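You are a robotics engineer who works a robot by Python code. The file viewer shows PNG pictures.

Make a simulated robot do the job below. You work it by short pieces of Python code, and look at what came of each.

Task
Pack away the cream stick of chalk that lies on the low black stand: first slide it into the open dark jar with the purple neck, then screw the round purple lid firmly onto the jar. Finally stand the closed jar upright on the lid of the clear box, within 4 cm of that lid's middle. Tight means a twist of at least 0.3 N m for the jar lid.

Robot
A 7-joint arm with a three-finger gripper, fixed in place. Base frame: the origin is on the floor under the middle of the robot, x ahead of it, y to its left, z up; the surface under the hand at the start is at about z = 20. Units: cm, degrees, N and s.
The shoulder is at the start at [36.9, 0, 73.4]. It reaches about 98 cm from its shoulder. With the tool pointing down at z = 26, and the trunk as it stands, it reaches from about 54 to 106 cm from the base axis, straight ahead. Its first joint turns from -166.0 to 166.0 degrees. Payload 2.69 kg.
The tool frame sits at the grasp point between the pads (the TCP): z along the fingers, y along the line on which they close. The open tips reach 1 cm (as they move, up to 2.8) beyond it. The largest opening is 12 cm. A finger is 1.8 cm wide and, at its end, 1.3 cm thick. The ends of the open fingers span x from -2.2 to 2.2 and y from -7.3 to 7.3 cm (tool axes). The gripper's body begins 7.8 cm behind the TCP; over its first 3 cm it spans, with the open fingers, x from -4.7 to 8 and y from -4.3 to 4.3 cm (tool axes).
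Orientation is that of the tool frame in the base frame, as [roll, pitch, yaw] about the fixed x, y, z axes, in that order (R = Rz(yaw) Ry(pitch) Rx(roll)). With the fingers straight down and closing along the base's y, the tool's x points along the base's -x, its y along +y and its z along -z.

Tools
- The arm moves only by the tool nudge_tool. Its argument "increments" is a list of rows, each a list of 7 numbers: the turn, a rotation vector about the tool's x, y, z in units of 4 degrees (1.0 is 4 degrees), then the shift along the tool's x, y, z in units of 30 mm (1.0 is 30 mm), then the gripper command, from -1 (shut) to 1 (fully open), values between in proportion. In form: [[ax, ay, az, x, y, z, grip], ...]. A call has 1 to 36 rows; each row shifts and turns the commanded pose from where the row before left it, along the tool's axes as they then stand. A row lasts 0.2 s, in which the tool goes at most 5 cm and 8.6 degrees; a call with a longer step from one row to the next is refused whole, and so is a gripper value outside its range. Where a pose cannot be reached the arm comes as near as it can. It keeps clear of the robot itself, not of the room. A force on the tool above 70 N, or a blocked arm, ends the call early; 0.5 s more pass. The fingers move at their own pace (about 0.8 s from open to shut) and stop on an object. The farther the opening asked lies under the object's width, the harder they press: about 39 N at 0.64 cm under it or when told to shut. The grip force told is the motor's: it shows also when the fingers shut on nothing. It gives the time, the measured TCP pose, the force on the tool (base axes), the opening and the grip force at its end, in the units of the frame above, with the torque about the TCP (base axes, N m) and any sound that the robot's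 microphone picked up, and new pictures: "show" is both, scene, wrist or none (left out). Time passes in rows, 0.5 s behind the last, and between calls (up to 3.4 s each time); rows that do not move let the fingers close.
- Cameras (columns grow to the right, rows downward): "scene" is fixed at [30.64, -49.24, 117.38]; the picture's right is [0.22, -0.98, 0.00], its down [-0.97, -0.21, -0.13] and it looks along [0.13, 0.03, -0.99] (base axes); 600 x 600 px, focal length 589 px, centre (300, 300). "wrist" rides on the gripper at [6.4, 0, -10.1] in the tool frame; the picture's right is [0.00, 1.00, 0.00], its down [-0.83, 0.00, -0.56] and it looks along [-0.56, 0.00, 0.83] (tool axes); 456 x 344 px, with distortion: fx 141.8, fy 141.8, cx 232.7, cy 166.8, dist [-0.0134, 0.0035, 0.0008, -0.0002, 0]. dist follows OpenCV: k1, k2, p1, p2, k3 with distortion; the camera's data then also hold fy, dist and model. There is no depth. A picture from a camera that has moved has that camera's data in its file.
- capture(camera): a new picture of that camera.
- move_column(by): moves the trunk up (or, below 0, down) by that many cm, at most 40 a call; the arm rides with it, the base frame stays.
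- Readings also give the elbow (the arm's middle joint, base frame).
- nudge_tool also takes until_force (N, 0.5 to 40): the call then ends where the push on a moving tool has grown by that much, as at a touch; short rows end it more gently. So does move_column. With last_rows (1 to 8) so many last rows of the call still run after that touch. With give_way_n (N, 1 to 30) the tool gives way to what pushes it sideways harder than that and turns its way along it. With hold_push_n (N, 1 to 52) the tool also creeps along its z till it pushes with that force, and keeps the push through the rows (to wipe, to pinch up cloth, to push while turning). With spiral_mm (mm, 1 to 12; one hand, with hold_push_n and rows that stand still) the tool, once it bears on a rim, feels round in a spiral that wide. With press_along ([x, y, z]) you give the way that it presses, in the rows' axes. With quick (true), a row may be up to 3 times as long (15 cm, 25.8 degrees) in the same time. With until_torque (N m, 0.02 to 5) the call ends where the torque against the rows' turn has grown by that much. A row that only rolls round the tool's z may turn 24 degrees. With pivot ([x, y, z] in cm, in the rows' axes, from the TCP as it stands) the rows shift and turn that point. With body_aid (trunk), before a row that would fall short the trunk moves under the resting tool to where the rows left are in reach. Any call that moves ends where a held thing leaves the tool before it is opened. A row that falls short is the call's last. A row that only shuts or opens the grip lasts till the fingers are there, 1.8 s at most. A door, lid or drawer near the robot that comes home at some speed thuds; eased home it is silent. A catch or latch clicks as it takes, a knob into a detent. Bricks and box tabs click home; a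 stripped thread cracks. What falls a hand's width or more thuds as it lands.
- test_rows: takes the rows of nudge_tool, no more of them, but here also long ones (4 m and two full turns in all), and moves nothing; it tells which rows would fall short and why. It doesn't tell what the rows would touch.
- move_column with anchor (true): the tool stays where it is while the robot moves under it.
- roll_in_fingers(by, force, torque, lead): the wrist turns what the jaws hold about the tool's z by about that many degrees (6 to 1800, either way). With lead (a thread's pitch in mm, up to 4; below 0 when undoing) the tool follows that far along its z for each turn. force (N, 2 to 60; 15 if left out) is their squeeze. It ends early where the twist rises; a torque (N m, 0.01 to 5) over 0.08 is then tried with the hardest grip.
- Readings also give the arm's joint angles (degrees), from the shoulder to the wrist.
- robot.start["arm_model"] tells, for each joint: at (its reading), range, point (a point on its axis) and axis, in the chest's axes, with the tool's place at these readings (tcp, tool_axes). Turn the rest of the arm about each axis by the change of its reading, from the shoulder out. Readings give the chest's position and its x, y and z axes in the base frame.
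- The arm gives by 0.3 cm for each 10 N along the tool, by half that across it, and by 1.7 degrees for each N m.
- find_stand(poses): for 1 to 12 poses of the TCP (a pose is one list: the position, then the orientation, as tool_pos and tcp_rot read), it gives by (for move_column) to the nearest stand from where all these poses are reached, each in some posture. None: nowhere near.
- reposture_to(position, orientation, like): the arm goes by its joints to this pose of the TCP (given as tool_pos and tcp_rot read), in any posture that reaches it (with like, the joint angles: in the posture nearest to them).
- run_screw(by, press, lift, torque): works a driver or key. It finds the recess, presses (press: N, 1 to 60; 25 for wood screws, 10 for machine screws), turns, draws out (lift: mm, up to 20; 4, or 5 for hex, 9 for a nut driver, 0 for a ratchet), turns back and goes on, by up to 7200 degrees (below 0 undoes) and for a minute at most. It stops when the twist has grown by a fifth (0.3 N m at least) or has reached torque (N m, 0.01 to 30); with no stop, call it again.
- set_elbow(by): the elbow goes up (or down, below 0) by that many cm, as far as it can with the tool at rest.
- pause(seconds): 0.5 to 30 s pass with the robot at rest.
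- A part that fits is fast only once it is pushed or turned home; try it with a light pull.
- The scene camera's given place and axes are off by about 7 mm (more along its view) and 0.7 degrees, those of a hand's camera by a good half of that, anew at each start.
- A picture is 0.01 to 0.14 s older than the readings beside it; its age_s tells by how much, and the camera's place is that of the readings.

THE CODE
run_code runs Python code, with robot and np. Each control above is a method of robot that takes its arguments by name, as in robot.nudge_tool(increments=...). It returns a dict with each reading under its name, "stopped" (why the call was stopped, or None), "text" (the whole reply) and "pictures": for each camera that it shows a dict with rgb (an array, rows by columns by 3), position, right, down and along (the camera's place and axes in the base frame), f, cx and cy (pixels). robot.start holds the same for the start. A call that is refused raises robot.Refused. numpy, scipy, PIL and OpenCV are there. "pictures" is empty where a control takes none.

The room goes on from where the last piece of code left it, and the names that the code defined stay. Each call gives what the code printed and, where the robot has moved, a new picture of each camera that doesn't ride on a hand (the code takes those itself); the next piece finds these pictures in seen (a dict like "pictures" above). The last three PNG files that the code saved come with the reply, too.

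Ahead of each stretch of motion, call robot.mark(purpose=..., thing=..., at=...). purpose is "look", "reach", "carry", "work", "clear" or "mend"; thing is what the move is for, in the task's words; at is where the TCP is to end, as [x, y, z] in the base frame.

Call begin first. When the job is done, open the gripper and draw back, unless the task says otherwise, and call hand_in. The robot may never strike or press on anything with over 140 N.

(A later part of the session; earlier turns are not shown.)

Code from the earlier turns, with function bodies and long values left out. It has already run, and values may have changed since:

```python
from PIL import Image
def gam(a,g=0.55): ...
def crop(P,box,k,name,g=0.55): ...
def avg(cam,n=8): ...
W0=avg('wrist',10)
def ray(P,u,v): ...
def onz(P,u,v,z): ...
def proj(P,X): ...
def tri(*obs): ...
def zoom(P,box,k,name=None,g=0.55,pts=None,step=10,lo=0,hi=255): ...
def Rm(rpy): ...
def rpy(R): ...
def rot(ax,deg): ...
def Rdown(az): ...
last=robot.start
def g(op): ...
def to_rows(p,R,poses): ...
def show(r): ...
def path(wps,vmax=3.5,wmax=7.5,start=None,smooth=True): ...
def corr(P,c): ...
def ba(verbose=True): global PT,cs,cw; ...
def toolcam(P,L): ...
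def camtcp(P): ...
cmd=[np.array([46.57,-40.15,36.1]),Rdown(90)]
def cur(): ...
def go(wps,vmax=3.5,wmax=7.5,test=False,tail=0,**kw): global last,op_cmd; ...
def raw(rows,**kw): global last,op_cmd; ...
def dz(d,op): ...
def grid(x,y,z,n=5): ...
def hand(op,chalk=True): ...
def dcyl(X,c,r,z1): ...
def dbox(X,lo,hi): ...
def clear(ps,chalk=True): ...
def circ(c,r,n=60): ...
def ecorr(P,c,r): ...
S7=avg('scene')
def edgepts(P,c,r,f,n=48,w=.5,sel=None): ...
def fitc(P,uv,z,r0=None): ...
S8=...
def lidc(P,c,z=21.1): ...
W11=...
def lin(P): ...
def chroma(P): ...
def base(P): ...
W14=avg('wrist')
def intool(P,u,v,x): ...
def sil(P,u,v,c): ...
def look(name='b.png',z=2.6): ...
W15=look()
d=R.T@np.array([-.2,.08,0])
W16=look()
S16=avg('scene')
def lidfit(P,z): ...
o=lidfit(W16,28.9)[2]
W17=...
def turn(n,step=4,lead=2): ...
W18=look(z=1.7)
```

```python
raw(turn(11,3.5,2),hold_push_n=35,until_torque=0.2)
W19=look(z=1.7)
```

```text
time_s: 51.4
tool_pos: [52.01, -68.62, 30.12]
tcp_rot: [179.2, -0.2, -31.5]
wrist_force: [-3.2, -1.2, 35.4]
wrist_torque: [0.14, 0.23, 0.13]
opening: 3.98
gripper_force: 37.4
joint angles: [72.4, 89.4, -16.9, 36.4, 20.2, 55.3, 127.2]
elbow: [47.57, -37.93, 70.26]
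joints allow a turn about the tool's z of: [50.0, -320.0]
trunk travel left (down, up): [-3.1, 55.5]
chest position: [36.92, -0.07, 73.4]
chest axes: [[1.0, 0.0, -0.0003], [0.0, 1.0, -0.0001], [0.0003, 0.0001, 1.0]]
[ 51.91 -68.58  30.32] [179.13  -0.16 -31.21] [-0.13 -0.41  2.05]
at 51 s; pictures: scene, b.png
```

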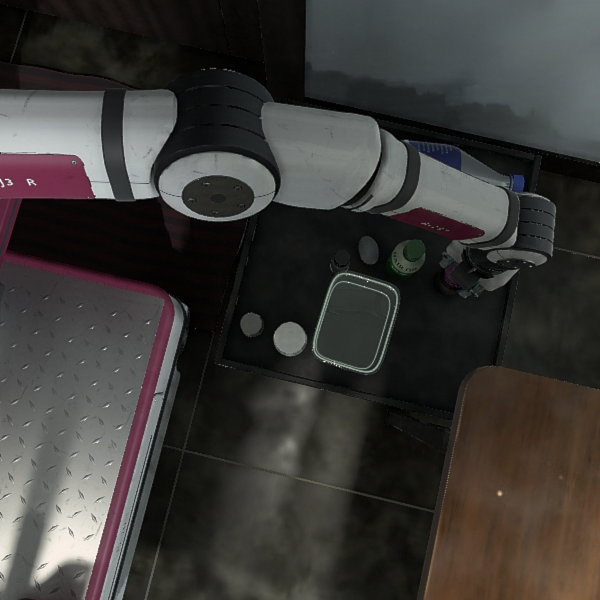

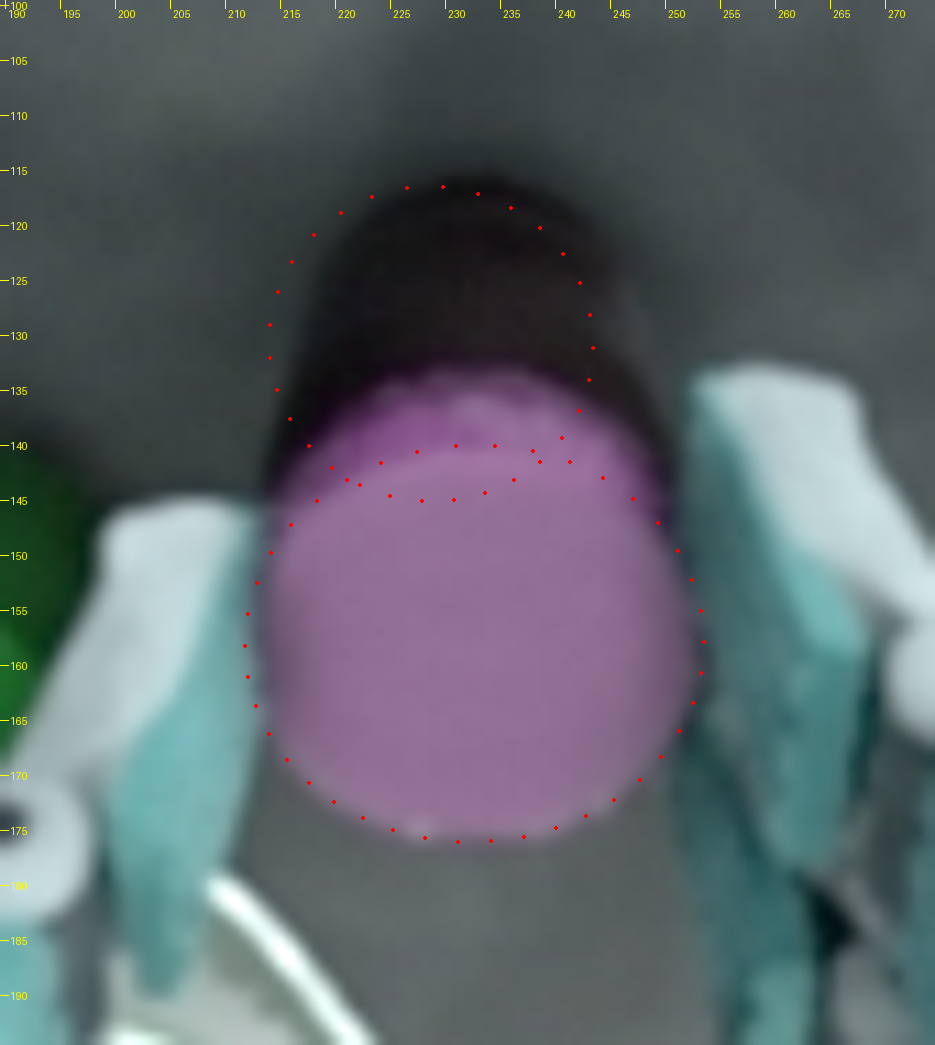

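```python
S19=avg('scene')
for nm,P in(('14',W14),('15',W15),('16',W16),('17',W17),('18',W18),('19',W19)):
    q,Q=camtcp(P);C=corr(P,cw);az=np.arctan2(Q[1,0],Q[0,0])
    c=q+Q@[0,0,q[2]-26.95]
    uv=edgepts(C,c,2.06,lambda a:np.sqrt(np.clip(a[...,0]+a[...,2]-2*a[...,1],0,12)),w=.45,sel=lambda t:np.cos(t-az)>.75)
    x,e=fitc(C,uv,26.95,2.06)
    c2=q+Q@[0,0,q[2]-20.2]
    uvb=edgepts(C,c2,2.2,lambda a:-a.sum(-1),w=.6,sel=lambda t:np.cos(t-az)>.3);xb,eb=fitc(C,uvb,20.2,2.25)
    print(nm,'tcp',q,'flange',x[:2],'v',uv[:,1].min().round(2),'base',xb[:2],round(eb,2))
ims=[zoom(P,(420,245,480,300),11,g=.45,step=5,hi=150) for P in(S8,S16,S19)]
im=Image.new('RGB',(1320,1210))
for i,a in enumerate(ims):im.paste(a,((i%2)*660,(i//2)*605))
im.save('a.png')
r=robot.pause(seconds=1);print(r['text'])
```

```text
14 tcp [ 52.06 -68.24  31.63] flange [ 51.91 -68.44] v 127.5 base [ 52.1  -68.25] 0.02
15 tcp [ 52.29 -68.26  31.53] flange [ 52.44 -68.41] v 127.32 base [ 52.07 -67.96] 0.02
16 tcp [ 51.92 -68.09  31.15] flange [ 51.91 -68.16] v 130.83 base [ 51.94 -68.02] 0.05
17 tcp [ 51.95 -68.    30.61] flange [ 51.91 -68.19] v 131.2 base [ 51.97 -68.03] 0.02
18 tcp [ 51.87 -68.1   30.44] flange [ 51.78 -67.97] v 130.64 base [ 51.84 -68.17] 0.17
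19 tcp [ 51.91 -68.58  30.32] flange [ 52.04 -68.75] v 132.08 base [ 51.83 -68.71] 0.04
time_s: 52.4
tool_pos: [52.04, -68.61, 30.12]
tcp_rot: [179.3, -0.1, -32.0]
wrist_force: [-2.9, -0.1, 35.7]
mean force: [-3.07, -0.43, 35.48]
wrist_torque: [0.17, 0.19, -0.01]
opening: 3.98
gripper_force: 38.1
joint angles: [72.4, 89.4, -17.0, 36.4, 20.3, 55.3, 127.7]
elbow: [47.57, -37.93, 70.26]
trunk travel left (down, up): [-3.1, 55.5]
chest position: [36.92, -0.08, 73.4]
chest axes: [[1.0, 0.0, -0.0003], [0.0, 1.0, -0.0001], [0.0003, 0.0001, 1.0]]
at 52 s; pictures: scene, a.png
```

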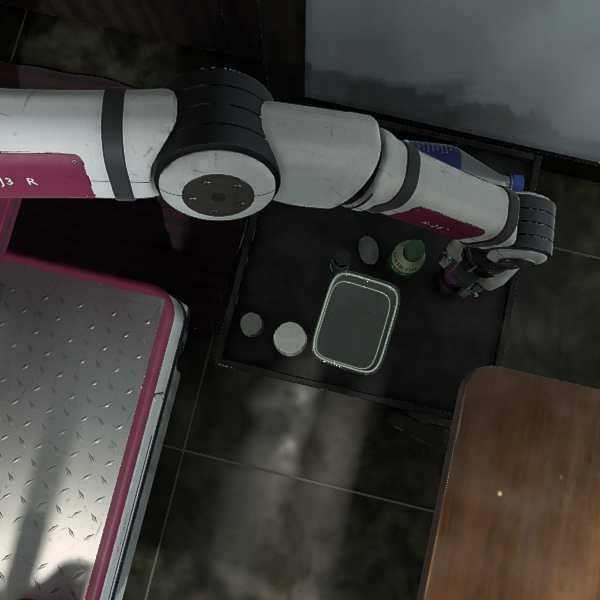

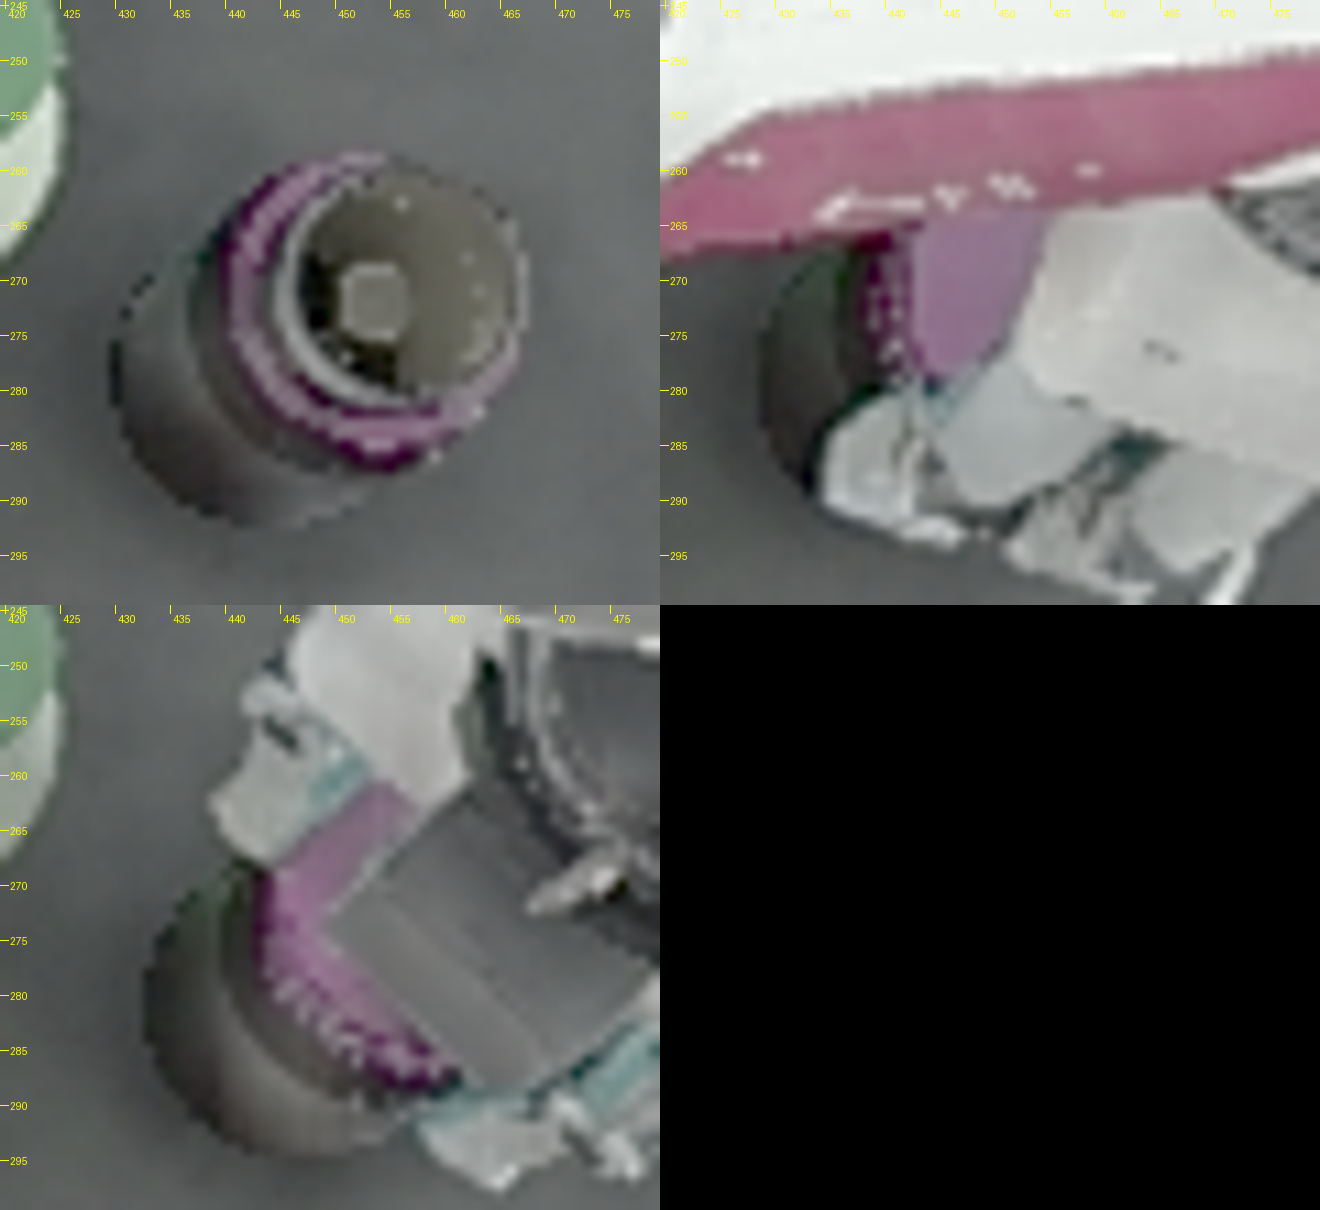

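```python
raw([dz(0,3.0)]*4+[[0,0,1,0,0,0,g(3.0)]]*9,hold_push_n=51,until_torque=0.35)
W20=look(z=1.7)
```

```text
time_s: 56.4
tool_pos: [52.12, -68.8, 30.22]
tcp_rot: [179.6, -0.7, -67.2]
wrist_force: [-2.4, 2.5, 51.3]
wrist_torque: [0.31, 0.1, 0.24]
opening: 3.98
gripper_force: 37.9
joint angles: [71.2, 90.6, -21.8, 34.9, 26.2, 56.6, 161.3]
elbow: [48.35, -37.59, 69.63]
joints allow a turn about the tool's z of: [10.0, -350.0]
trunk travel left (down, up): [-3.1, 55.5]
chest position: [36.9, -0.03, 73.41]
chest axes: [[1.0, 0.0, 0.0], [0.0, 1.0, -0.0007], [0.0, 0.0007, 1.0]]
[ 52.21 -68.85  30.3 ] [179.81  -0.7  -66.92] [-0.71 -0.07  2.02]
at 56 s; pictures: scene, b.png
```

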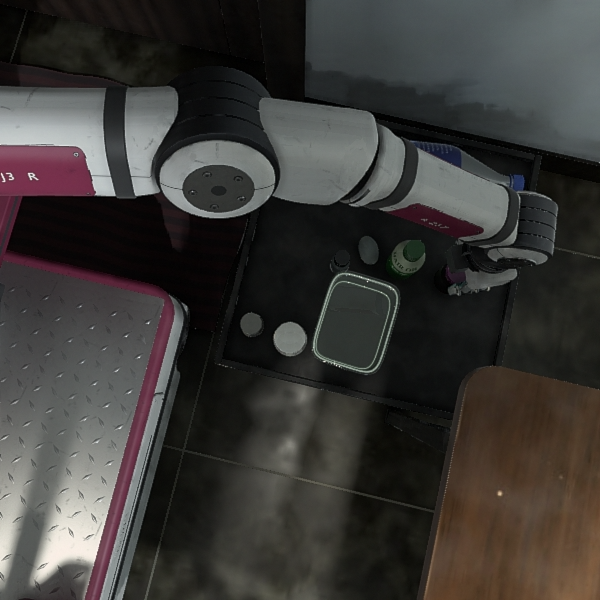

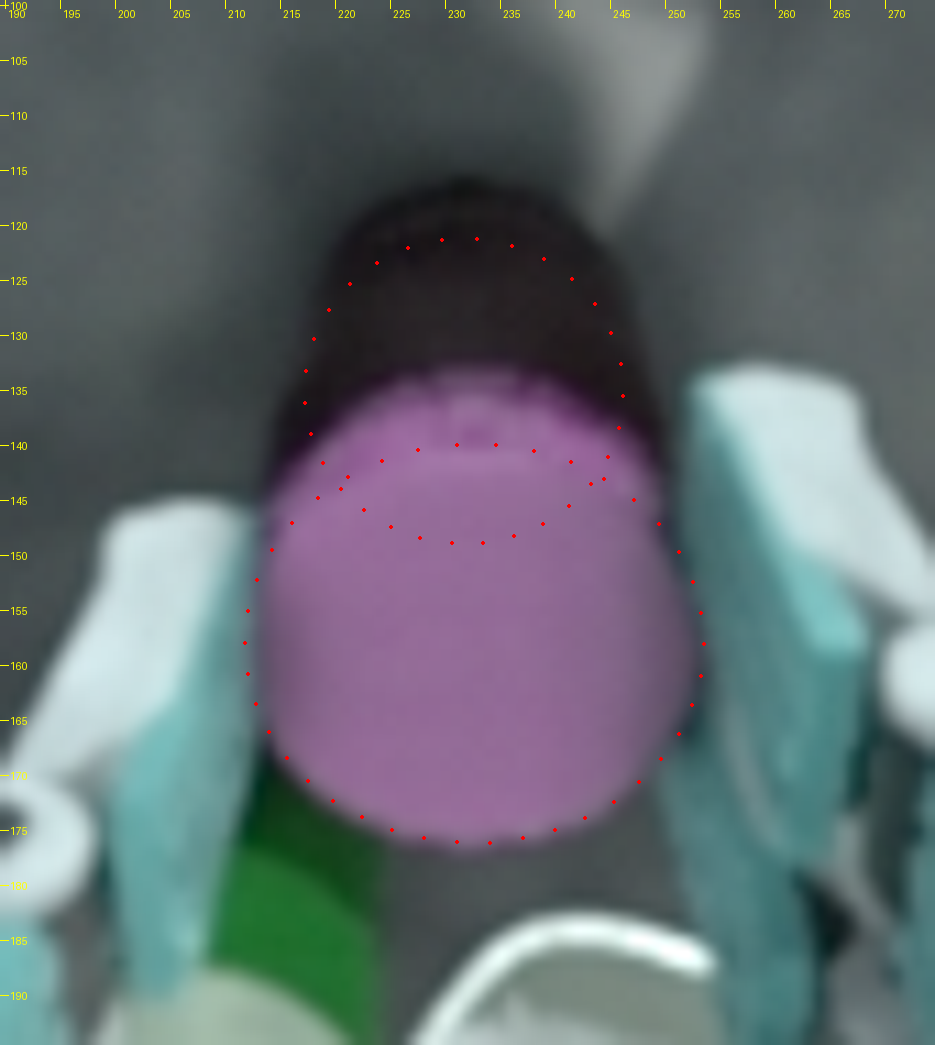

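```python
print(robot.test_rows(increments=[[0,0,.5,0,0,0,g(3.0)]]*14)['text'])
p,R=cur();d=R.T@np.array([-.05,.2,-.34])
raw([[0,0,0,*map(float,d/9),g(3.0)]]*3+[dz(0,3.0)]*2)
```

```text
every row is in reach
time_s: 57.4
tool_pos: [52.12, -68.75, 30.21]
tcp_rot: [179.7, -1.1, -67.7]
wrist_force: [-1.8, 1.1, 56.6]
mean force: [-2.07, -0.47, 56.93]
wrist_torque: [0.25, 0.13, 0.05]
opening: 3.98
gripper_force: 38.1
joint angles: [71.0, 90.1, -21.8, 36.1, 26.4, 55.7, 161.5]
elbow: [48.67, -37.49, 69.73]
joints allow a turn about the tool's z of: [10.0, -350.0]
trunk travel left (down, up): [-3.1, 55.5]
chest position: [36.89, -0.02, 73.42]
chest axes: [[1.0, 0.0, 0.0001], [0.0, 1.0, -0.0009], [-0.0001, 0.0009, 1.0]]
at 57 s; pictures: scene
```

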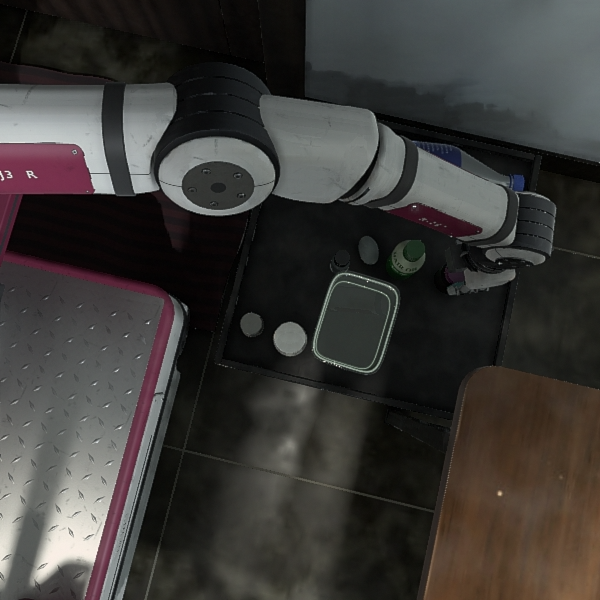

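```python
p,R=cur();d=R.T@np.array([-.06,.08,-.38])
raw([[0,-.9/12,0,*map(float,d/9),g(3.0)]]*3+[dz(0,3.0)]*2)
print(robot.test_rows(increments=[[0,0,.75,0,0,0,g(3.0)]]*14)['text'])
if 61<last['mean force'][2]<67 and not last['stopped']:
    raw([[0,0,.75,0,0,0,g(3.0)]]*8,until_torque=0.36)
W21=look(z=1.7)
```

```text
time_s: 58.5
tool_pos: [52.15, -68.81, 30.2]
tcp_rot: [179.6, -0.6, -67.9]
wrist_force: [-2.1, -0.1, 60.8]
mean force: [-1.27, -0.21, 61.37]
wrist_torque: [0.1, 0.03, 0.02]
opening: 3.98
gripper_force: 38.1
joint angles: [71.2, 91.0, -22.1, 34.1, 26.2, 57.2, 162.3]
elbow: [48.08, -37.44, 69.23]
joints allow a turn about the tool's z of: [10.0, -350.0]
trunk travel left (down, up): [-3.1, 55.5]
chest position: [36.97, 0.16, 73.55]
chest axes: [[1.0, 0.0, 0.0002], [0.0, 1.0, -0.0011], [-0.0002, 0.0011, 1.0]]
every row is in reach
time_s: 61.2
tool_pos: [52.04, -68.55, 29.79]
tcp_rot: [179.9, -0.6, -87.7]
wrist_force: [-0.7, -5.3, 58.1]
wrist_torque: [-0.1, 0.13, 0.11]
opening: 3.97
gripper_force: 37.0
joint angles: [60.6, 103.0, -77.4, 35.3, 87.3, 71.5, 170.8]
elbow: [52.01, -34.79, 63.87]
joints allow a turn about the tool's z of: [0.0, -340.0]
trunk travel left (down, up): [-3.1, 55.5]
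chest position: [36.87, 0.09, 73.4]
chest axes: [[1.0, -0.0001, 0.0001], [0.0001, 1.0, -0.0009], [-0.0001, 0.0009, 1.0]]
[ 52.07 -68.48  29.71] [179.8   -0.61 -87.44] [-0.3   0.05  1.44]
at 61 s; pictures: scene, b.png
```

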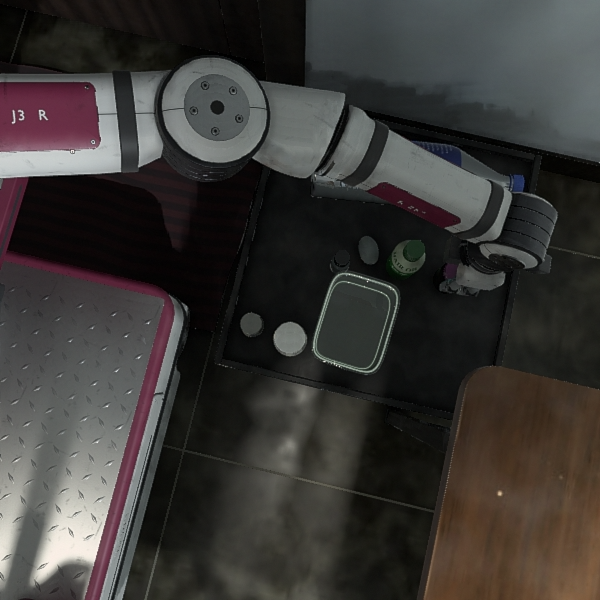

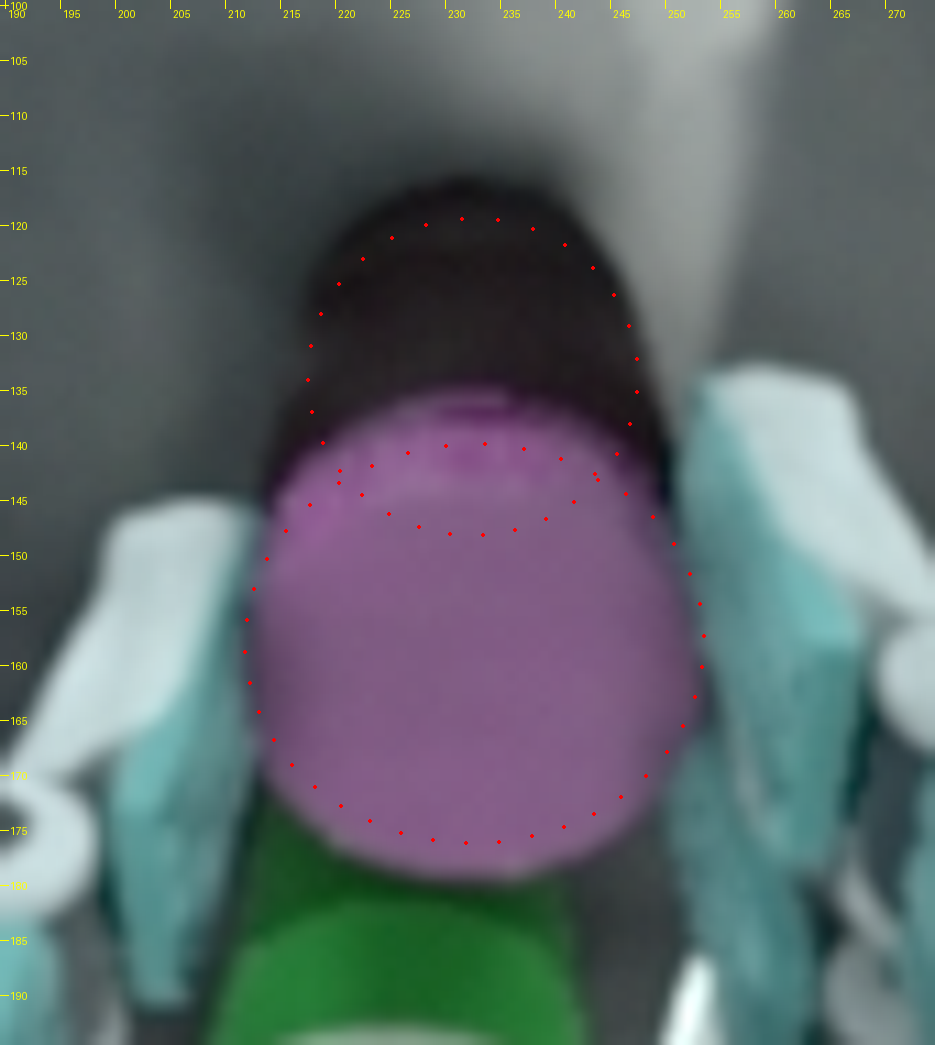

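```python
robot.mark(purpose='carry',thing='dark jar with the purple neck',at=[53,-37.9,30.2])
p,R=cur();d=R.T@np.array([.15,-.9,2.4]);e=R.T@np.array([0,0,1.])
raw([[0,0,0,*map(float,d/12),g(3.0)]]*4+[[0,0,0,*map(float,e*a/3),g(3.0)] for a in(1,1.5,1.5,1)])
W22=look(z=1.25);S22=avg('scene')
zoom(S22,(380,220,520,320),8,'a.png',g=.5);
```

```text
time_s: 63.4
tool_pos: [52.08, -68.37, 34.14]
tcp_rot: [-180.0, 0.5, -88.3]
wrist_force: [-0.3, -0.2, -1.0]
wrist_torque: [0.01, 0.0, 0.03]
opening: 3.97
gripper_force: 37.0
joint angles: [57.7, 100.2, -81.6, 41.8, 90.6, 77.3, 168.1]
elbow: [54.24, -34.63, 65.83]
joints allow a turn about the tool's z of: [0.0, -340.0]
trunk travel left (down, up): [-3.1, 55.5]
chest position: [36.96, -0.06, 73.25]
chest axes: [[1.0, 0.0, -0.0012], [0.0, 1.0, 0.0012], [0.0012, -0.0012, 1.0]]
[ 52.13 -68.44  34.27] [-179.93    0.58  -88.05] [-0.2   0.13  6.  ]
at 63 s; pictures: scene, b.png, a.png
```

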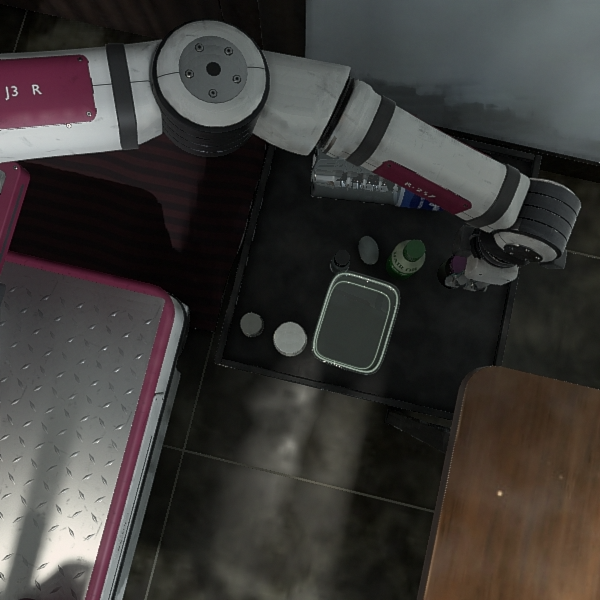

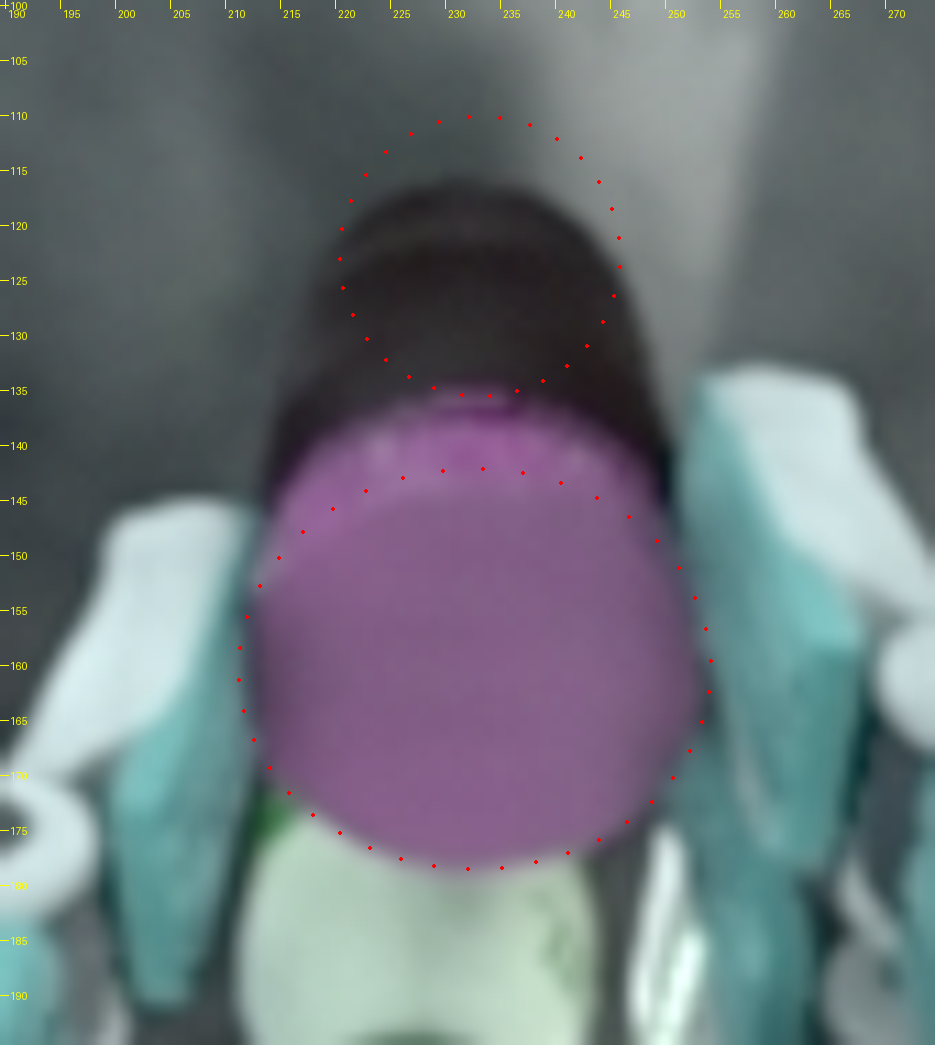

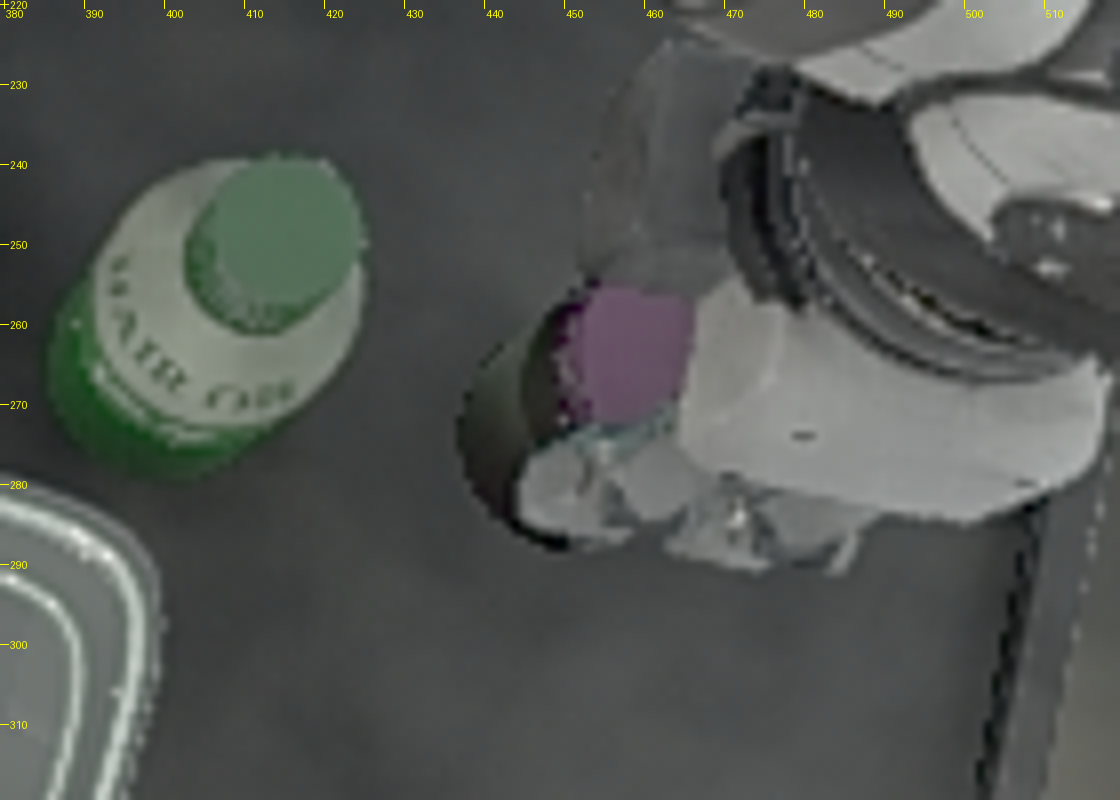

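```python
def clearjar(ps):
    out={}
    J=np.vstack([circ([0,0,z],2.25,16) for z in(4,6,8,10.3)])
    for p,R,op in ps:
        X=p+J@R.T
        for k,v in dict(oil=dcyl(X,PT['oil'],2.6,30.3),oilcap=dcyl(X,PT['oil'],1.6,33.8),small=dcyl(X,PT['small'],1.7,27.7),box=dbox(X,[33.5,-62,20],[49.7,-49.3,25.3]),white=dcyl(X,PT['white'],2.8,25.4),water=dbox(X,[59.5,-79,20],[71,-43.5,30.2])).items(): out[k]=round(min(out.get(k,99),float(v)),1)
    print('jar',out)
q,Q=camtcp(W22);cmd[:]=[(q+last['tool_pos'])/2,Rm([180,.5,-88.3])]
wps=[([48,-68.5,37.5],Rdown(-68),3),([43.8,-61.5,39],Rdown(-35),3),([44.3,-50,39],Rdown(5),3),([51,-40.5,35.5],Rdown(45),3),([53,-38.9,31.3],Rdown(55),3)]
ps=go(wps,vmax=3,wmax=7.5,test=True);clear(ps,False);clearjar(ps)
if robot.test_rows(increments=to_rows(*cur(),ps))['text'].startswith('every row'):
    go(wps,vmax=3,wmax=7.5)
    M=np.array([53,-37.9,28.27])
    W23=look(z=1.25);S23=avg('scene');zoom(W23,(0,0,456,344),3,'a.png',step=20)
```

```text
21 every row is in reach
{'oil': 4.0, 'oilcap': 3.9, 'small': 6.5, 'box': 8.3, 'white': 11.1, 'water': 5.1}
jar {'oil': 3.0, 'oilcap': 4.0, 'small': 1.4, 'box': 2.3, 'white': 5.1, 'water': 5.7}
time_s: 68.2
tool_pos: [52.8, -39.01, 31.18]
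tcp_rot: [179.8, -0.2, 55.0]
wrist_force: [-0.5, -1.0, 0.0]
wrist_torque: [0.04, 0.03, -0.01]
opening: 3.97
gripper_force: 36.9
joint angles: [13.5, 101.0, -68.4, 115.9, 110.0, 76.2, -9.1]
elbow: [73.11, -12.8, 64.54]
joints allow a turn about the tool's z of: [190.0, -170.0]
trunk travel left (down, up): [-3.1, 55.5]
chest position: [37.01, -0.04, 73.22]
chest axes: [[1.0, 0.0001, -0.0013], [-0.0001, 1.0, 0.0005], [0.0013, -0.0005, 1.0]]
meas-cmd [-0.2  -0.11 -0.12] [ 0.05 -0.28 -0.  ]
[ 52.73 -38.98  31.08] [179.92  -0.04  55.37] [ 1.04 -0.39  2.81]
at 68 s; pictures: scene, b.png, a.png
```

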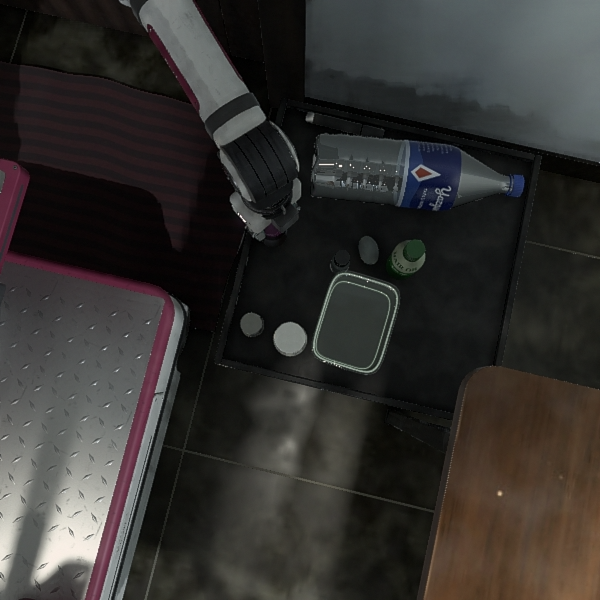

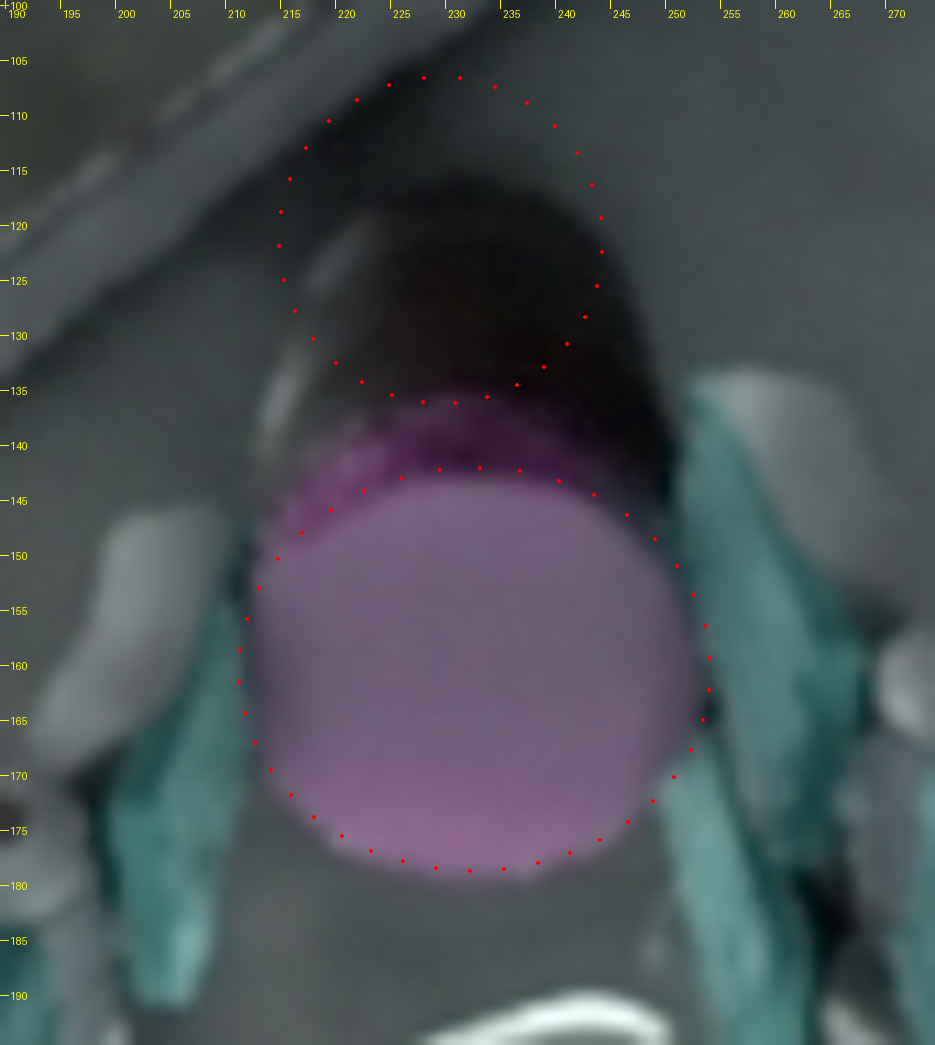

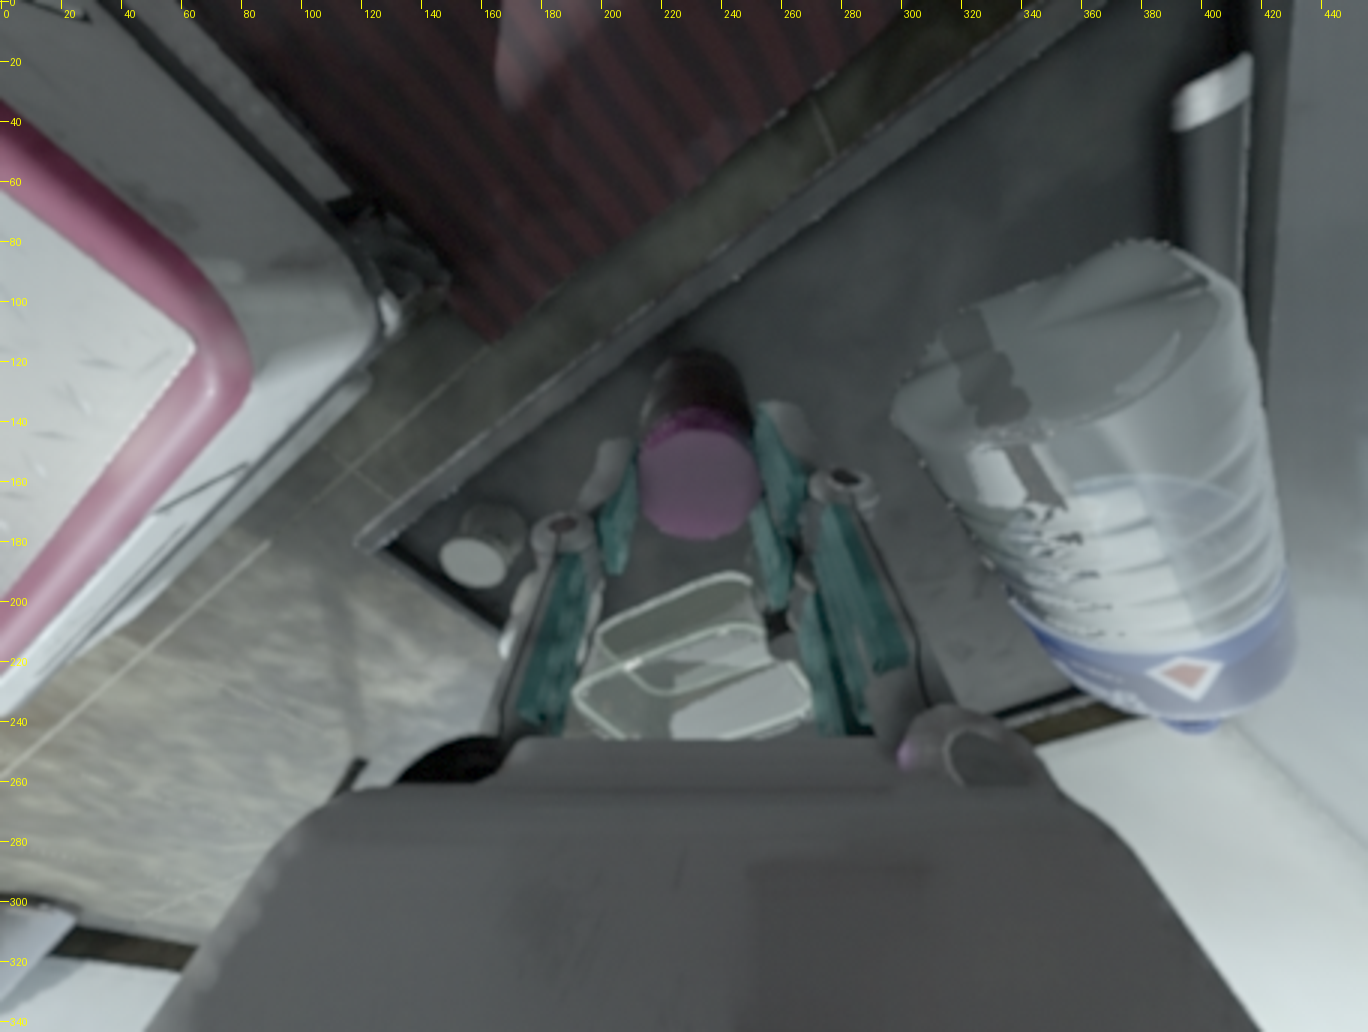

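```python
Cs=corr(S7,cs);C=corr(W23,cw)
print('door',[onz(Cs,*a,0) for a in((120,27),(200,47),(262,62))],'frame',onz(Cs,270,108,0))
print('wall',onz(corr(W0,cw),90,176,0),onz(corr(W11,cw),100,30,0))
for z in(21.0,21.3):print('rim',[onz(C,*a,z) for a in((190,133.3),(210,117.3),(231,101.5))])
print(base(W22))
q,Q=camtcp(W23);az=np.arctan2(Q[1,0],Q[0,0]);c2=q+Q@[0,0,9.55]
uvb=edgepts(C,c2,2.2,lambda a:-a.sum(-1),w=.6,sel=lambda t:np.cos(t-az)>.3);print(fitc(C,uvb,c2[2],2.25),c2)
zoom(S7,(0,0,400,250),3,'a.png',step=20,g=.45)
```

```text
door [array([94.21,  5.29,  0.  ]), array([ 93.61, -12.41,   0.  ]), array([ 93.27, -25.97,   0.  ])] frame [ 83.71 -29.98   0.  ]
wall [  83.6  -114.52    0.  ] [ 83.91 -87.28   0.  ]
rim [array([ 47.35, -35.66,  21.  ]), array([ 51.3 , -35.57,  21.  ]), array([ 54.9 , -35.58,  21.  ])]
rim [array([ 47.49, -35.62,  21.3 ]), array([ 51.38, -35.53,  21.3 ]), array([ 54.93, -35.54,  21.3 ])]
((array([ 52.78, -36.06,   3.55]), np.float64(0.12680577263173934)), (array([ 52.84, -37.41,   2.  ]), np.float64(0.18898324852063247)))
(array([ 52.88, -39.14,   2.  ]), np.float64(0.13231950892612165)) [ 52.74 -38.98  21.53]
at 68 s; pictures: a.png
```

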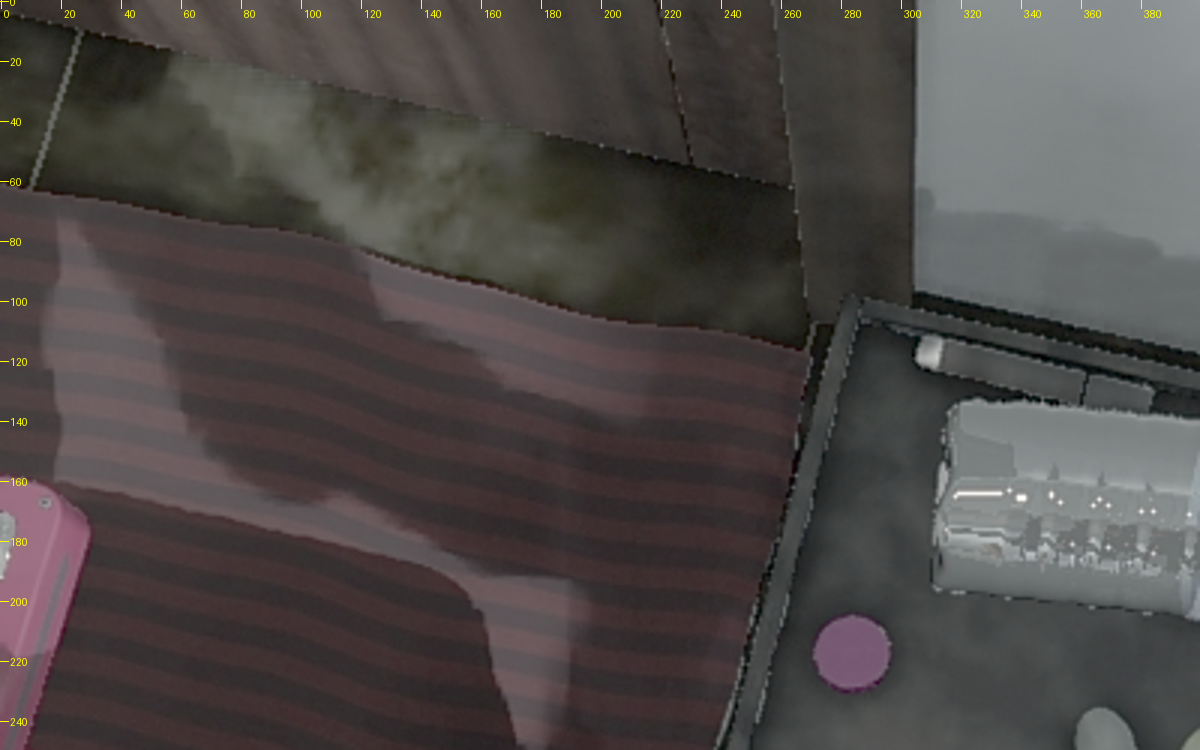

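```python
def wr(d,op=3.0,R=None):
    R=cur()[1] if R is None else R
    return [0,0,0,*map(float,R.T@np.array(d,float)/3),g(op)]
raw([wr([0,.22,-.39])]*3+[wr([0,.09,0])]*10,until_force=2)
W24=look(z=1.25)
```

```text
time_s: 70.7
tool_pos: [52.89, -37.99, 30.05]
tcp_rot: [179.8, 0.2, 55.1]
wrist_force: [-0.4, -1.3, -1.3]
wrist_torque: [-0.12, 0.0, 0.03]
opening: 3.97
gripper_force: 36.6
joint angles: [12.2, 101.4, -66.6, 116.8, 111.7, 74.8, -9.4]
elbow: [73.29, -11.5, 63.95]
joints allow a turn about the tool's z of: [190.0, -170.0]
trunk travel left (down, up): [-3.0, 55.6]
chest position: [37.01, -0.05, 73.21]
chest axes: [[1.0, 0.0, -0.0013], [0.0, 1.0, 0.0005], [0.0013, -0.0005, 1.0]]
stopped in row 10: the force on the tool changed by as much as was asked; the commanded pose now lies on the row's line, as far along as the tool got
[ 52.98 -37.86  30.09] [179.84   0.26  55.37] [-0.01  0.03  1.82]
at 71 s; pictures: scene, b.png
```

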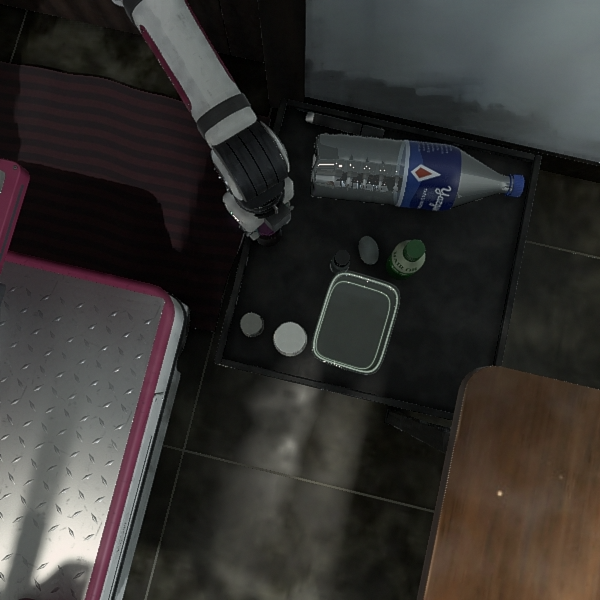

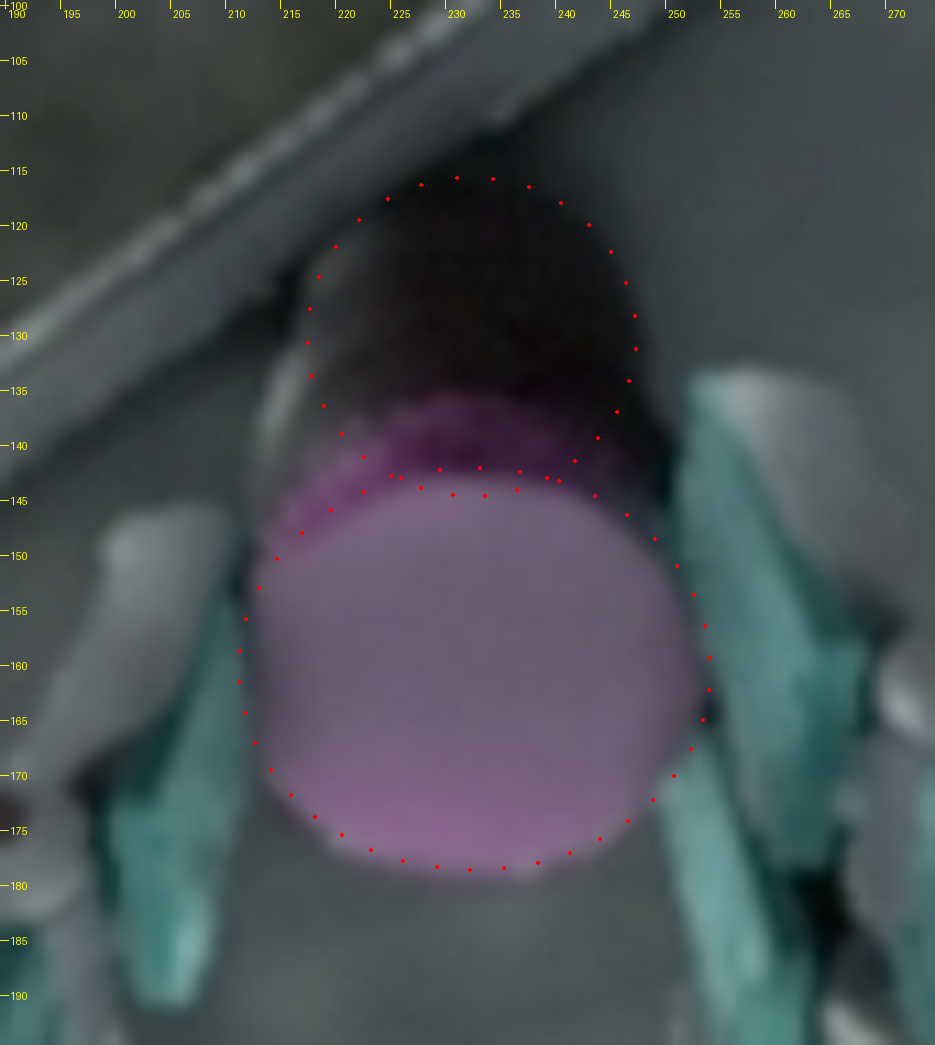

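```python
raw([dz(.1,3.0)]*7,until_force=3)
if last['stopped']:
    robot.mark(purpose='work',thing='round purple lid',at=[53,-37.8,30.2])
    raw([dz(0,4.8),dz(-.25,4.8),dz(-.25,4.8),dz(0,4.8),dz(0,3.0),dz(0,3.0)])
W25=look(z=1.7)
```

```text
time_s: 72.3
tool_pos: [52.94, -38.01, 29.77]
tcp_rot: [179.7, 0.4, 55.0]
wrist_force: [0.4, 0.3, -0.6]
wrist_torque: [-0.05, -0.03, -0.02]
opening: 3.97
gripper_force: 37.8
joint angles: [12.1, 101.5, -66.2, 116.7, 112.0, 74.4, -9.3]
elbow: [73.37, -11.57, 63.88]
joints allow a turn about the tool's z of: [190.0, -170.0]
trunk travel left (down, up): [-3.0, 55.6]
chest position: [37.01, -0.04, 73.21]
chest axes: [[1.0, 0.0, -0.0013], [0.0, 1.0, 0.0005], [0.0013, -0.0005, 1.0]]
stopped in row 5: the force on the tool changed by as much as was asked; the commanded pose now lies on the row's line, as far along as the tool got
time_s: 74.0
tool_pos: [52.88, -37.88, 30.19]
tcp_rot: [-179.9, 0.1, 55.1]
wrist_force: [-0.1, 0.4, -0.5]
mean force: [-0.16, -0.29, 0.07]
wrist_torque: [-0.02, 0.01, 0.0]
opening: 4.0
gripper_force: 36.6
joint angles: [12.4, 101.0, -66.6, 116.8, 110.9, 74.7, -9.3]
elbow: [73.22, -11.91, 64.4]
joints allow a turn about the tool's z of: [190.0, -170.0]
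trunk travel left (down, up): [-3.0, 55.6]
chest position: [37.01, -0.05, 73.21]
chest axes: [[1.0, 0.0, -0.0013], [0.0, 1.0, 0.0005], [0.0013, -0.0005, 1.0]]
[ 52.87 -37.9   30.33] [-179.82    0.08   55.31] [0.07 0.11 2.06]
at 74 s; pictures: scene, b.png
```

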